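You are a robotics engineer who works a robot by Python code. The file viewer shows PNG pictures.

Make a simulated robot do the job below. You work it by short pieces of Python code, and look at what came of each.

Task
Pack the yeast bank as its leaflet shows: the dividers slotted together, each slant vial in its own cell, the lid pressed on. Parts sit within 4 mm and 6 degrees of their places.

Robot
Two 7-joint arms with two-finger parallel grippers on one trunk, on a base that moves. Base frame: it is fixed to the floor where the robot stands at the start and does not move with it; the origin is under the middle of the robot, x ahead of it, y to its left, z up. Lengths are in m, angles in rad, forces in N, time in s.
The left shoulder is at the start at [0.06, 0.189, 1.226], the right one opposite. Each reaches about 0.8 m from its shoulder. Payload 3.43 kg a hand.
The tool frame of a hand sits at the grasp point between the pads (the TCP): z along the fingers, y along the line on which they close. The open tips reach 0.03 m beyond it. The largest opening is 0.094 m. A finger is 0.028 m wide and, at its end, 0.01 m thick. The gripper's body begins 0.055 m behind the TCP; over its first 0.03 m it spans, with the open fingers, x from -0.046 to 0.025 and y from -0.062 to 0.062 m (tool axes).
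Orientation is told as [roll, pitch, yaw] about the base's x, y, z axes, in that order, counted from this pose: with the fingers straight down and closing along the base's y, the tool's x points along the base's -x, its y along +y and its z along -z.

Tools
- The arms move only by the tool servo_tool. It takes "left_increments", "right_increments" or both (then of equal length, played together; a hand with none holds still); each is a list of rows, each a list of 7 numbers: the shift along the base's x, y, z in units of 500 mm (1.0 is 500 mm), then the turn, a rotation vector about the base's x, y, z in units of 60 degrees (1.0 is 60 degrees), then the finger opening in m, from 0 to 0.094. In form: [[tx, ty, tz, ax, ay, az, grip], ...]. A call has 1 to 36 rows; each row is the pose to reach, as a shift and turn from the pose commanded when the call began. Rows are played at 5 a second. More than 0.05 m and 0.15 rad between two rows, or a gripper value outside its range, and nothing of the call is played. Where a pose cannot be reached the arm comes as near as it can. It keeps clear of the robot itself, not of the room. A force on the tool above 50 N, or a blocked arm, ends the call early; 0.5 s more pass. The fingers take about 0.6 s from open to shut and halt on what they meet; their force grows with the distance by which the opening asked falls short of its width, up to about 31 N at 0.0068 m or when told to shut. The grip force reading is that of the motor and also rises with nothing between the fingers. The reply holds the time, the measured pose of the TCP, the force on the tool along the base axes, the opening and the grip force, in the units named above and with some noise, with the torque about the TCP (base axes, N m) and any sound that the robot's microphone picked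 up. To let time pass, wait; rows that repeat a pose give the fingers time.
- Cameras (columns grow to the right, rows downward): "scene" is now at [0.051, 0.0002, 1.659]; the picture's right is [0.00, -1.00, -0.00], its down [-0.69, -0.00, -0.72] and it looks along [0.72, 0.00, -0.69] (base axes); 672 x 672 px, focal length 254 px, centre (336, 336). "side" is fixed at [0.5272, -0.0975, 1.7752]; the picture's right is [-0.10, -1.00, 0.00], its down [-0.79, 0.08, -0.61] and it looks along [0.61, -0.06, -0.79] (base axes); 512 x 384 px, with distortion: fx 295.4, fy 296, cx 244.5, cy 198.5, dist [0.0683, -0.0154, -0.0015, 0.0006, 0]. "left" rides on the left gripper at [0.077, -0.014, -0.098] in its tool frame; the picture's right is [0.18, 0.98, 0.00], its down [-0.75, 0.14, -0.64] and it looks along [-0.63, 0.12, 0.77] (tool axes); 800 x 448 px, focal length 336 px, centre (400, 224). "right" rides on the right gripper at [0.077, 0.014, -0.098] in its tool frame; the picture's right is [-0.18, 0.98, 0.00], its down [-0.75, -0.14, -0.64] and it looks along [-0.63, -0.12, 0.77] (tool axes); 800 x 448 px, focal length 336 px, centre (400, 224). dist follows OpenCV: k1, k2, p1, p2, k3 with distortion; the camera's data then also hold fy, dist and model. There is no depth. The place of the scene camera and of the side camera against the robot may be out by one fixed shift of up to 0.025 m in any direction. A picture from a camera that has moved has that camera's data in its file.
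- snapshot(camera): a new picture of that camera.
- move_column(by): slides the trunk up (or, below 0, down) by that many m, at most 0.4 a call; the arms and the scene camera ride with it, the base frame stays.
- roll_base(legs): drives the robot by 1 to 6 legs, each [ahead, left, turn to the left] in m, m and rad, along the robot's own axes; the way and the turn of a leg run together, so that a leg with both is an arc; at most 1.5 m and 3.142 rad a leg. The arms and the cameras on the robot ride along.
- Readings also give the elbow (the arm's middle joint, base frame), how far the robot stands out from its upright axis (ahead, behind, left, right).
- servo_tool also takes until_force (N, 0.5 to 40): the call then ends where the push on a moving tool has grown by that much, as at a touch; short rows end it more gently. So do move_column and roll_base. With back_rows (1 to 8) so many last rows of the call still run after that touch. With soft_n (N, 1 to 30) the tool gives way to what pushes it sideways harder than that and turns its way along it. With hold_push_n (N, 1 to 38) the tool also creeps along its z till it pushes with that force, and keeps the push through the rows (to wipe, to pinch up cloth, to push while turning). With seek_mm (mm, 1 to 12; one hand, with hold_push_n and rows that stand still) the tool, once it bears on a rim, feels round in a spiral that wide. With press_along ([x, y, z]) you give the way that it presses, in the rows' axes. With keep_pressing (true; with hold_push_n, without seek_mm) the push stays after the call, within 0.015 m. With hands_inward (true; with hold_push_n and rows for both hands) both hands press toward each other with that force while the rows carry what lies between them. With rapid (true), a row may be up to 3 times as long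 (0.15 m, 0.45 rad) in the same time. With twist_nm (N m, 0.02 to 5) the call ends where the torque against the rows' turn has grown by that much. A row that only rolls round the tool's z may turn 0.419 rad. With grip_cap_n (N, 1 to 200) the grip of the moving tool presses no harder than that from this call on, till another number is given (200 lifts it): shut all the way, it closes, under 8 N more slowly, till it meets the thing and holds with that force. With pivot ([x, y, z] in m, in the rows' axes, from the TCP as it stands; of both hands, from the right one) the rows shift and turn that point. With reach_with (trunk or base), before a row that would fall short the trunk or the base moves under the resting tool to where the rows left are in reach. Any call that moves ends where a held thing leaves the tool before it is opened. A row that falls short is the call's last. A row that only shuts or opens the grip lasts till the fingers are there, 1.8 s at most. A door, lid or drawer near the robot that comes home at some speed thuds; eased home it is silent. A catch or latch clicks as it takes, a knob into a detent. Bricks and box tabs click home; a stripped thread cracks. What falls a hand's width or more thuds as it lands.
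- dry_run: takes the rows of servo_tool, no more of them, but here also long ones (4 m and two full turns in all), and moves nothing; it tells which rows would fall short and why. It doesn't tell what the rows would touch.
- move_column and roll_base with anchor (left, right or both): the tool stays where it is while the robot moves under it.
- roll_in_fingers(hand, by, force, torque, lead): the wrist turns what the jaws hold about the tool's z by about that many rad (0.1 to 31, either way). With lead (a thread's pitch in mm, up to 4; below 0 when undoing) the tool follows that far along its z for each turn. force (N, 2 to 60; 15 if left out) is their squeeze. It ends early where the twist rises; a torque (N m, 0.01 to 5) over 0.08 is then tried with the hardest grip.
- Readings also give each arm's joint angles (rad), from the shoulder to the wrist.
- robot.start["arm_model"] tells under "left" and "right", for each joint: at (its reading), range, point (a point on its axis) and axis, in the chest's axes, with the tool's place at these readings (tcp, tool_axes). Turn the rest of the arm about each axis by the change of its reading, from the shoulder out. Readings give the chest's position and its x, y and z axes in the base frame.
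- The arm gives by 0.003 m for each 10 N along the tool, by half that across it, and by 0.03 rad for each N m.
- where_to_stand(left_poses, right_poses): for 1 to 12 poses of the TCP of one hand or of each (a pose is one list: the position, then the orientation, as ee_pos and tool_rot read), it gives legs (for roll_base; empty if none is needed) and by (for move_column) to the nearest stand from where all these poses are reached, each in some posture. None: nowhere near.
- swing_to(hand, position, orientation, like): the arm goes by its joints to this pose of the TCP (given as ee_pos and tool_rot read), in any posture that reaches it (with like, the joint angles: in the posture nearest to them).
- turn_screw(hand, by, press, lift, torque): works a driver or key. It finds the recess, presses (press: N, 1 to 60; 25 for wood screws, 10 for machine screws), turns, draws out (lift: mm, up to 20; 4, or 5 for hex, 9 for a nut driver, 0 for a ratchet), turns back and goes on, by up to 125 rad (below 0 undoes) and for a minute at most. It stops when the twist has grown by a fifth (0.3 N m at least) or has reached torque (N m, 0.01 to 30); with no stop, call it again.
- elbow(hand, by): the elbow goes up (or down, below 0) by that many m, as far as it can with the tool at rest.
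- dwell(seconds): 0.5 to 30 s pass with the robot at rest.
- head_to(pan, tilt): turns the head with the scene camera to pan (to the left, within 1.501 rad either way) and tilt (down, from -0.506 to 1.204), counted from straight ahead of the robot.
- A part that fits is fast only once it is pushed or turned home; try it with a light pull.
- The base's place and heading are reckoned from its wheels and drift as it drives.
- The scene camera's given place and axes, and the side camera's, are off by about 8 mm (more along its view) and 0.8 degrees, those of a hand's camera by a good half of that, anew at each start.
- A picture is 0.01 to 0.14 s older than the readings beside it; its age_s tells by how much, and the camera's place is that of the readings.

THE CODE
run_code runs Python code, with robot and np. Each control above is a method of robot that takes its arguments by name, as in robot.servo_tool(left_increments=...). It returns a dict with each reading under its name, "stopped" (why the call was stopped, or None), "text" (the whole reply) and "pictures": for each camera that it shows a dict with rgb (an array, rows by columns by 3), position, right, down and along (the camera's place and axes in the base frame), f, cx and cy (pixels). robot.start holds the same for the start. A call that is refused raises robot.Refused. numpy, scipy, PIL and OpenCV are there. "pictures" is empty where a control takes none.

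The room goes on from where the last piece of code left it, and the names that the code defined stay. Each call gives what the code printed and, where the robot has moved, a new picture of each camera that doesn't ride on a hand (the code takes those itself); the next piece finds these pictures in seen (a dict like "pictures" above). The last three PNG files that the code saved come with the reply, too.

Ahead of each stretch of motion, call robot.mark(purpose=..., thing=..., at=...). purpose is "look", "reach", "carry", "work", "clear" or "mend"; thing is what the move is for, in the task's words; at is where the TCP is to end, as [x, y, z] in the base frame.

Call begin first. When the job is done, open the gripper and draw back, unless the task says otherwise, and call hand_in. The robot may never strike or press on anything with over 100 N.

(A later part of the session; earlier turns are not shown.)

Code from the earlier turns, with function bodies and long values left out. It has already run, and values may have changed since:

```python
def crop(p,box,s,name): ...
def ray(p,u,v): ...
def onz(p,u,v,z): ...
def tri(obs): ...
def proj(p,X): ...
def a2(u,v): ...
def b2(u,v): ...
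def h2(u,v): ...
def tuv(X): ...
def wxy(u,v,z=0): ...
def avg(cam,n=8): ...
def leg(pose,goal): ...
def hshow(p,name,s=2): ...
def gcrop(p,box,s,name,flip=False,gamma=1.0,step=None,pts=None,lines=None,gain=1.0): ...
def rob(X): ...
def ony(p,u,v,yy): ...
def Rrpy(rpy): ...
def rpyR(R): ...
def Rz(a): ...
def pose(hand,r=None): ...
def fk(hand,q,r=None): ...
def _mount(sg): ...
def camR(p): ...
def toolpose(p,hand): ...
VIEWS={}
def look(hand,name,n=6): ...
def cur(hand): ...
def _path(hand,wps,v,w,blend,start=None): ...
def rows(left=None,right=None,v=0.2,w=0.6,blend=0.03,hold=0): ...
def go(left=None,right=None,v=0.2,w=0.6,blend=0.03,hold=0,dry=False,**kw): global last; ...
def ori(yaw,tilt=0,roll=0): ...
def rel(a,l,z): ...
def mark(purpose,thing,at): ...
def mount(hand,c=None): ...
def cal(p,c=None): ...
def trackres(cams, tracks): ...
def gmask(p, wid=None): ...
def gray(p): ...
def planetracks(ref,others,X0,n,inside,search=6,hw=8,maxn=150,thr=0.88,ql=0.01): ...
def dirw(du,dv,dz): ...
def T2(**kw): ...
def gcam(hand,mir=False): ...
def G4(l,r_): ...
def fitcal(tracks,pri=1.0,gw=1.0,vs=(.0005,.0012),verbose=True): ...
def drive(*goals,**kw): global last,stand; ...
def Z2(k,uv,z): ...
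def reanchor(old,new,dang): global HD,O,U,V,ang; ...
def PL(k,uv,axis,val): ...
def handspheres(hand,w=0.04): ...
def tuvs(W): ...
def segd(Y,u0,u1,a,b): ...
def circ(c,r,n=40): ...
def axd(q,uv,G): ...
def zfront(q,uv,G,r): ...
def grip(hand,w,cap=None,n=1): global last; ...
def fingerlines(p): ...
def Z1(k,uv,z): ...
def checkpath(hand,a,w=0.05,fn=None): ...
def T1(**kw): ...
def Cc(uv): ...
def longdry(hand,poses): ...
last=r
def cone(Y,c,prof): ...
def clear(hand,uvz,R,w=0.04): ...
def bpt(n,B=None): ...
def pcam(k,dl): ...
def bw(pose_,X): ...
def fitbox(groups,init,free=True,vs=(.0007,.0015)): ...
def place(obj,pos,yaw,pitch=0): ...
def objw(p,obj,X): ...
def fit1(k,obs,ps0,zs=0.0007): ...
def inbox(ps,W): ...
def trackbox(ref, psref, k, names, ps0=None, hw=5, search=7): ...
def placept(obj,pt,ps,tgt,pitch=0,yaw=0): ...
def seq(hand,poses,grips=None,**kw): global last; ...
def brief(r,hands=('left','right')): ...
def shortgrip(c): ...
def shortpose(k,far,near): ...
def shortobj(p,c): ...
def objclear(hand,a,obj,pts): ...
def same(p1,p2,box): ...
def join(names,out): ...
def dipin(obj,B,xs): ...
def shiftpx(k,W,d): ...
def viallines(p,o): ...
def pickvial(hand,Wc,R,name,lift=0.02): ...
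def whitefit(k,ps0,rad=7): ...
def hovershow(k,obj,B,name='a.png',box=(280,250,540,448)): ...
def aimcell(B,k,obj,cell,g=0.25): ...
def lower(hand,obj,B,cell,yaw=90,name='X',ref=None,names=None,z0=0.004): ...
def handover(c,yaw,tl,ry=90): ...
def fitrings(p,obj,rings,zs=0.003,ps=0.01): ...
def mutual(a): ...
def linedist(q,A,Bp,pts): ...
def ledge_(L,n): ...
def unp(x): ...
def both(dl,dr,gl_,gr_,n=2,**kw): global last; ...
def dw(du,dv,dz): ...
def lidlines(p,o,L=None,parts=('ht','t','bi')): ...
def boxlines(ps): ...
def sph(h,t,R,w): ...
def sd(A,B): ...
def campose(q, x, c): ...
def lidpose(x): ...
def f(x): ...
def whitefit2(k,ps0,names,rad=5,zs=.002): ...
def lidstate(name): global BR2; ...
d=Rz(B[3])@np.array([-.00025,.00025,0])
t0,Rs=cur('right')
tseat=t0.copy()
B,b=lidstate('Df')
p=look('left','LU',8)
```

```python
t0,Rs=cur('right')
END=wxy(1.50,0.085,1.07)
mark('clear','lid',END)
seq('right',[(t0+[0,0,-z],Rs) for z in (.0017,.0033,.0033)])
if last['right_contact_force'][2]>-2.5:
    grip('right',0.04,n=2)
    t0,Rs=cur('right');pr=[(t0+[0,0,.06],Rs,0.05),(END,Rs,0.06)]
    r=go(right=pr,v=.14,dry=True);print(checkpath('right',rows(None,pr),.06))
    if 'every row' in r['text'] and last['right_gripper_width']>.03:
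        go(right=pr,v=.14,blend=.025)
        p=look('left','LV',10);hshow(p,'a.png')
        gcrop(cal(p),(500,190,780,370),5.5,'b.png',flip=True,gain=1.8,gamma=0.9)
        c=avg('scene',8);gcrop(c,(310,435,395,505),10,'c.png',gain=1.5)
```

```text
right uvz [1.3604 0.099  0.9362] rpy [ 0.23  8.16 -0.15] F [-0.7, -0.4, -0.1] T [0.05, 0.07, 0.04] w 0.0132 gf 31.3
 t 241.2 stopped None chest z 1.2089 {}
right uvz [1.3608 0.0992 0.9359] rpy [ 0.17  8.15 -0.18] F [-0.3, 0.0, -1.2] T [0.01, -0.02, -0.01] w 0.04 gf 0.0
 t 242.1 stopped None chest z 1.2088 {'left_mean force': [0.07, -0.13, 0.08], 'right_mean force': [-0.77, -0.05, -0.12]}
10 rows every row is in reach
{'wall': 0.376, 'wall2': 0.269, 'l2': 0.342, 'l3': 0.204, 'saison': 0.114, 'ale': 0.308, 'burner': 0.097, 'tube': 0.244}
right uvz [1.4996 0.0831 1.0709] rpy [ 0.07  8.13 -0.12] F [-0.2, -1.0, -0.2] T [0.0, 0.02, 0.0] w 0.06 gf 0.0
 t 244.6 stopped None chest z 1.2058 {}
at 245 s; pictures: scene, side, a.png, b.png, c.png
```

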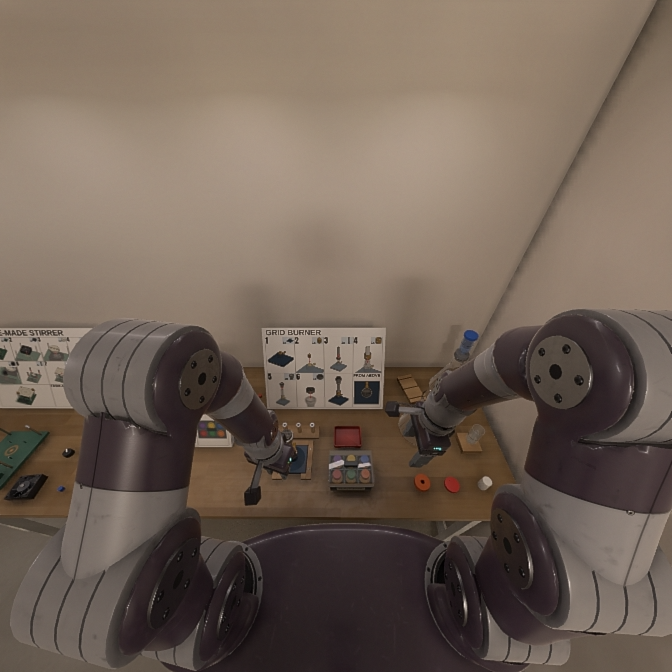

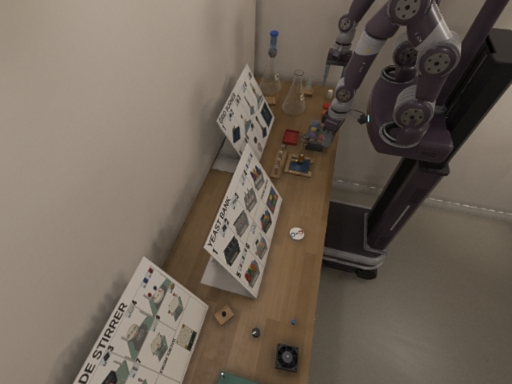

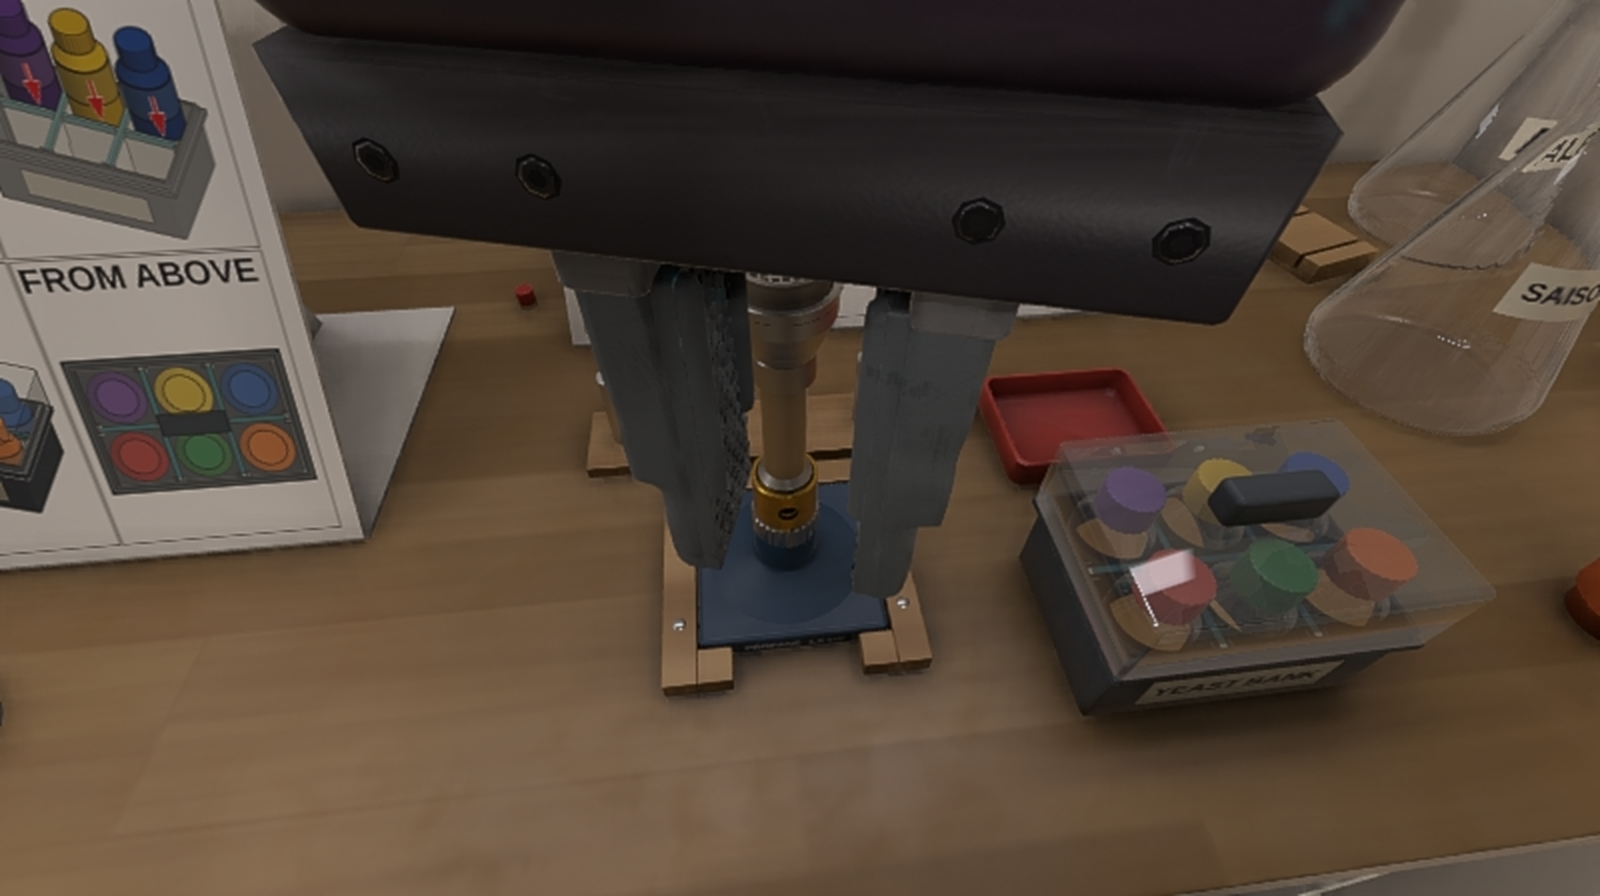

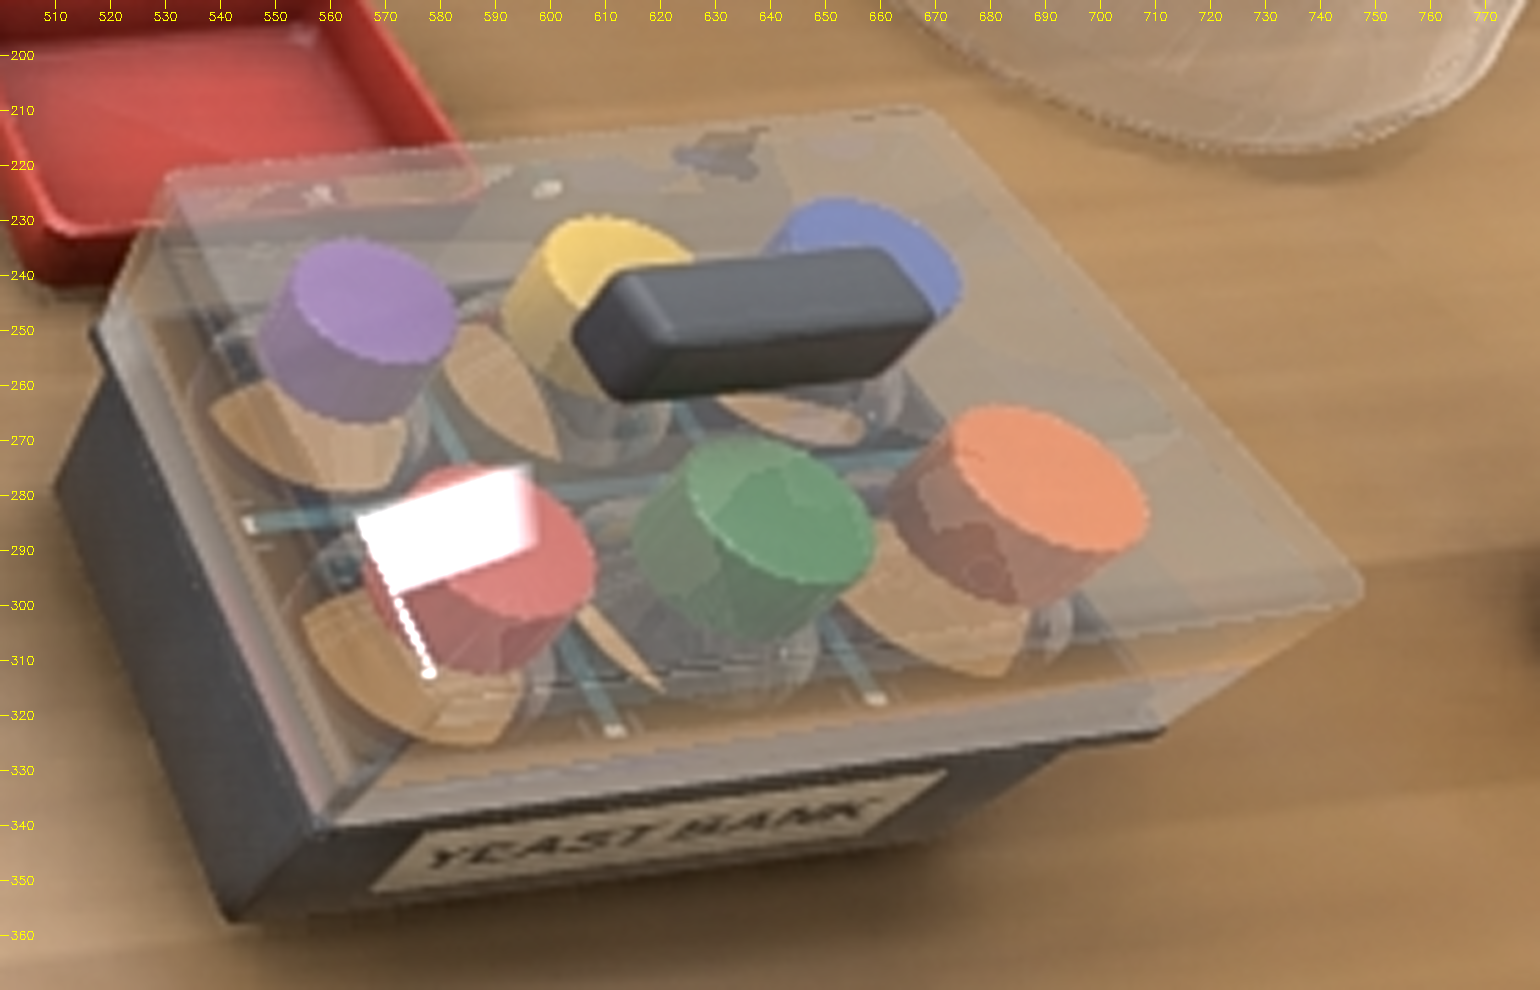

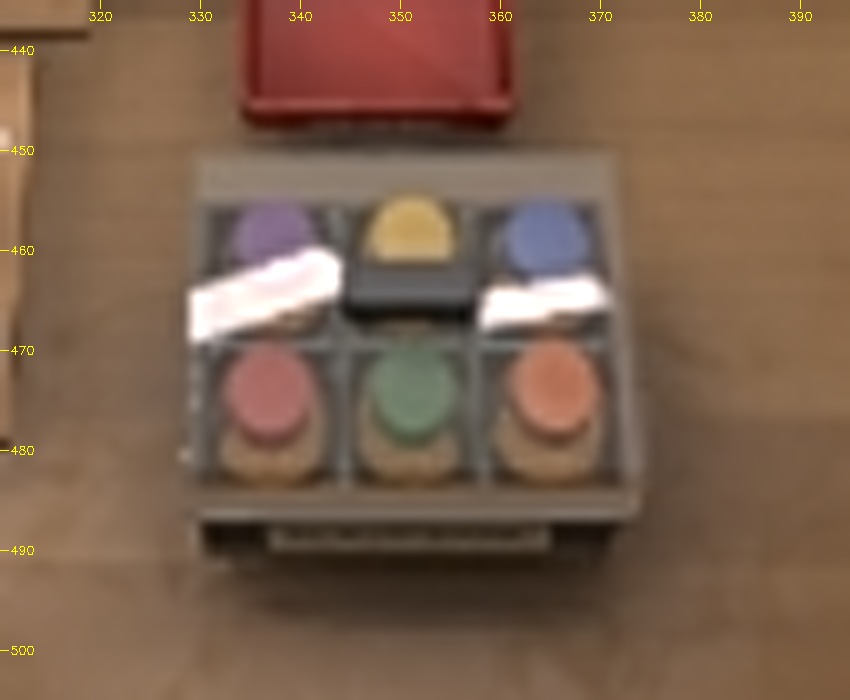

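Request:
hand_in()

```text
Handed in.
```

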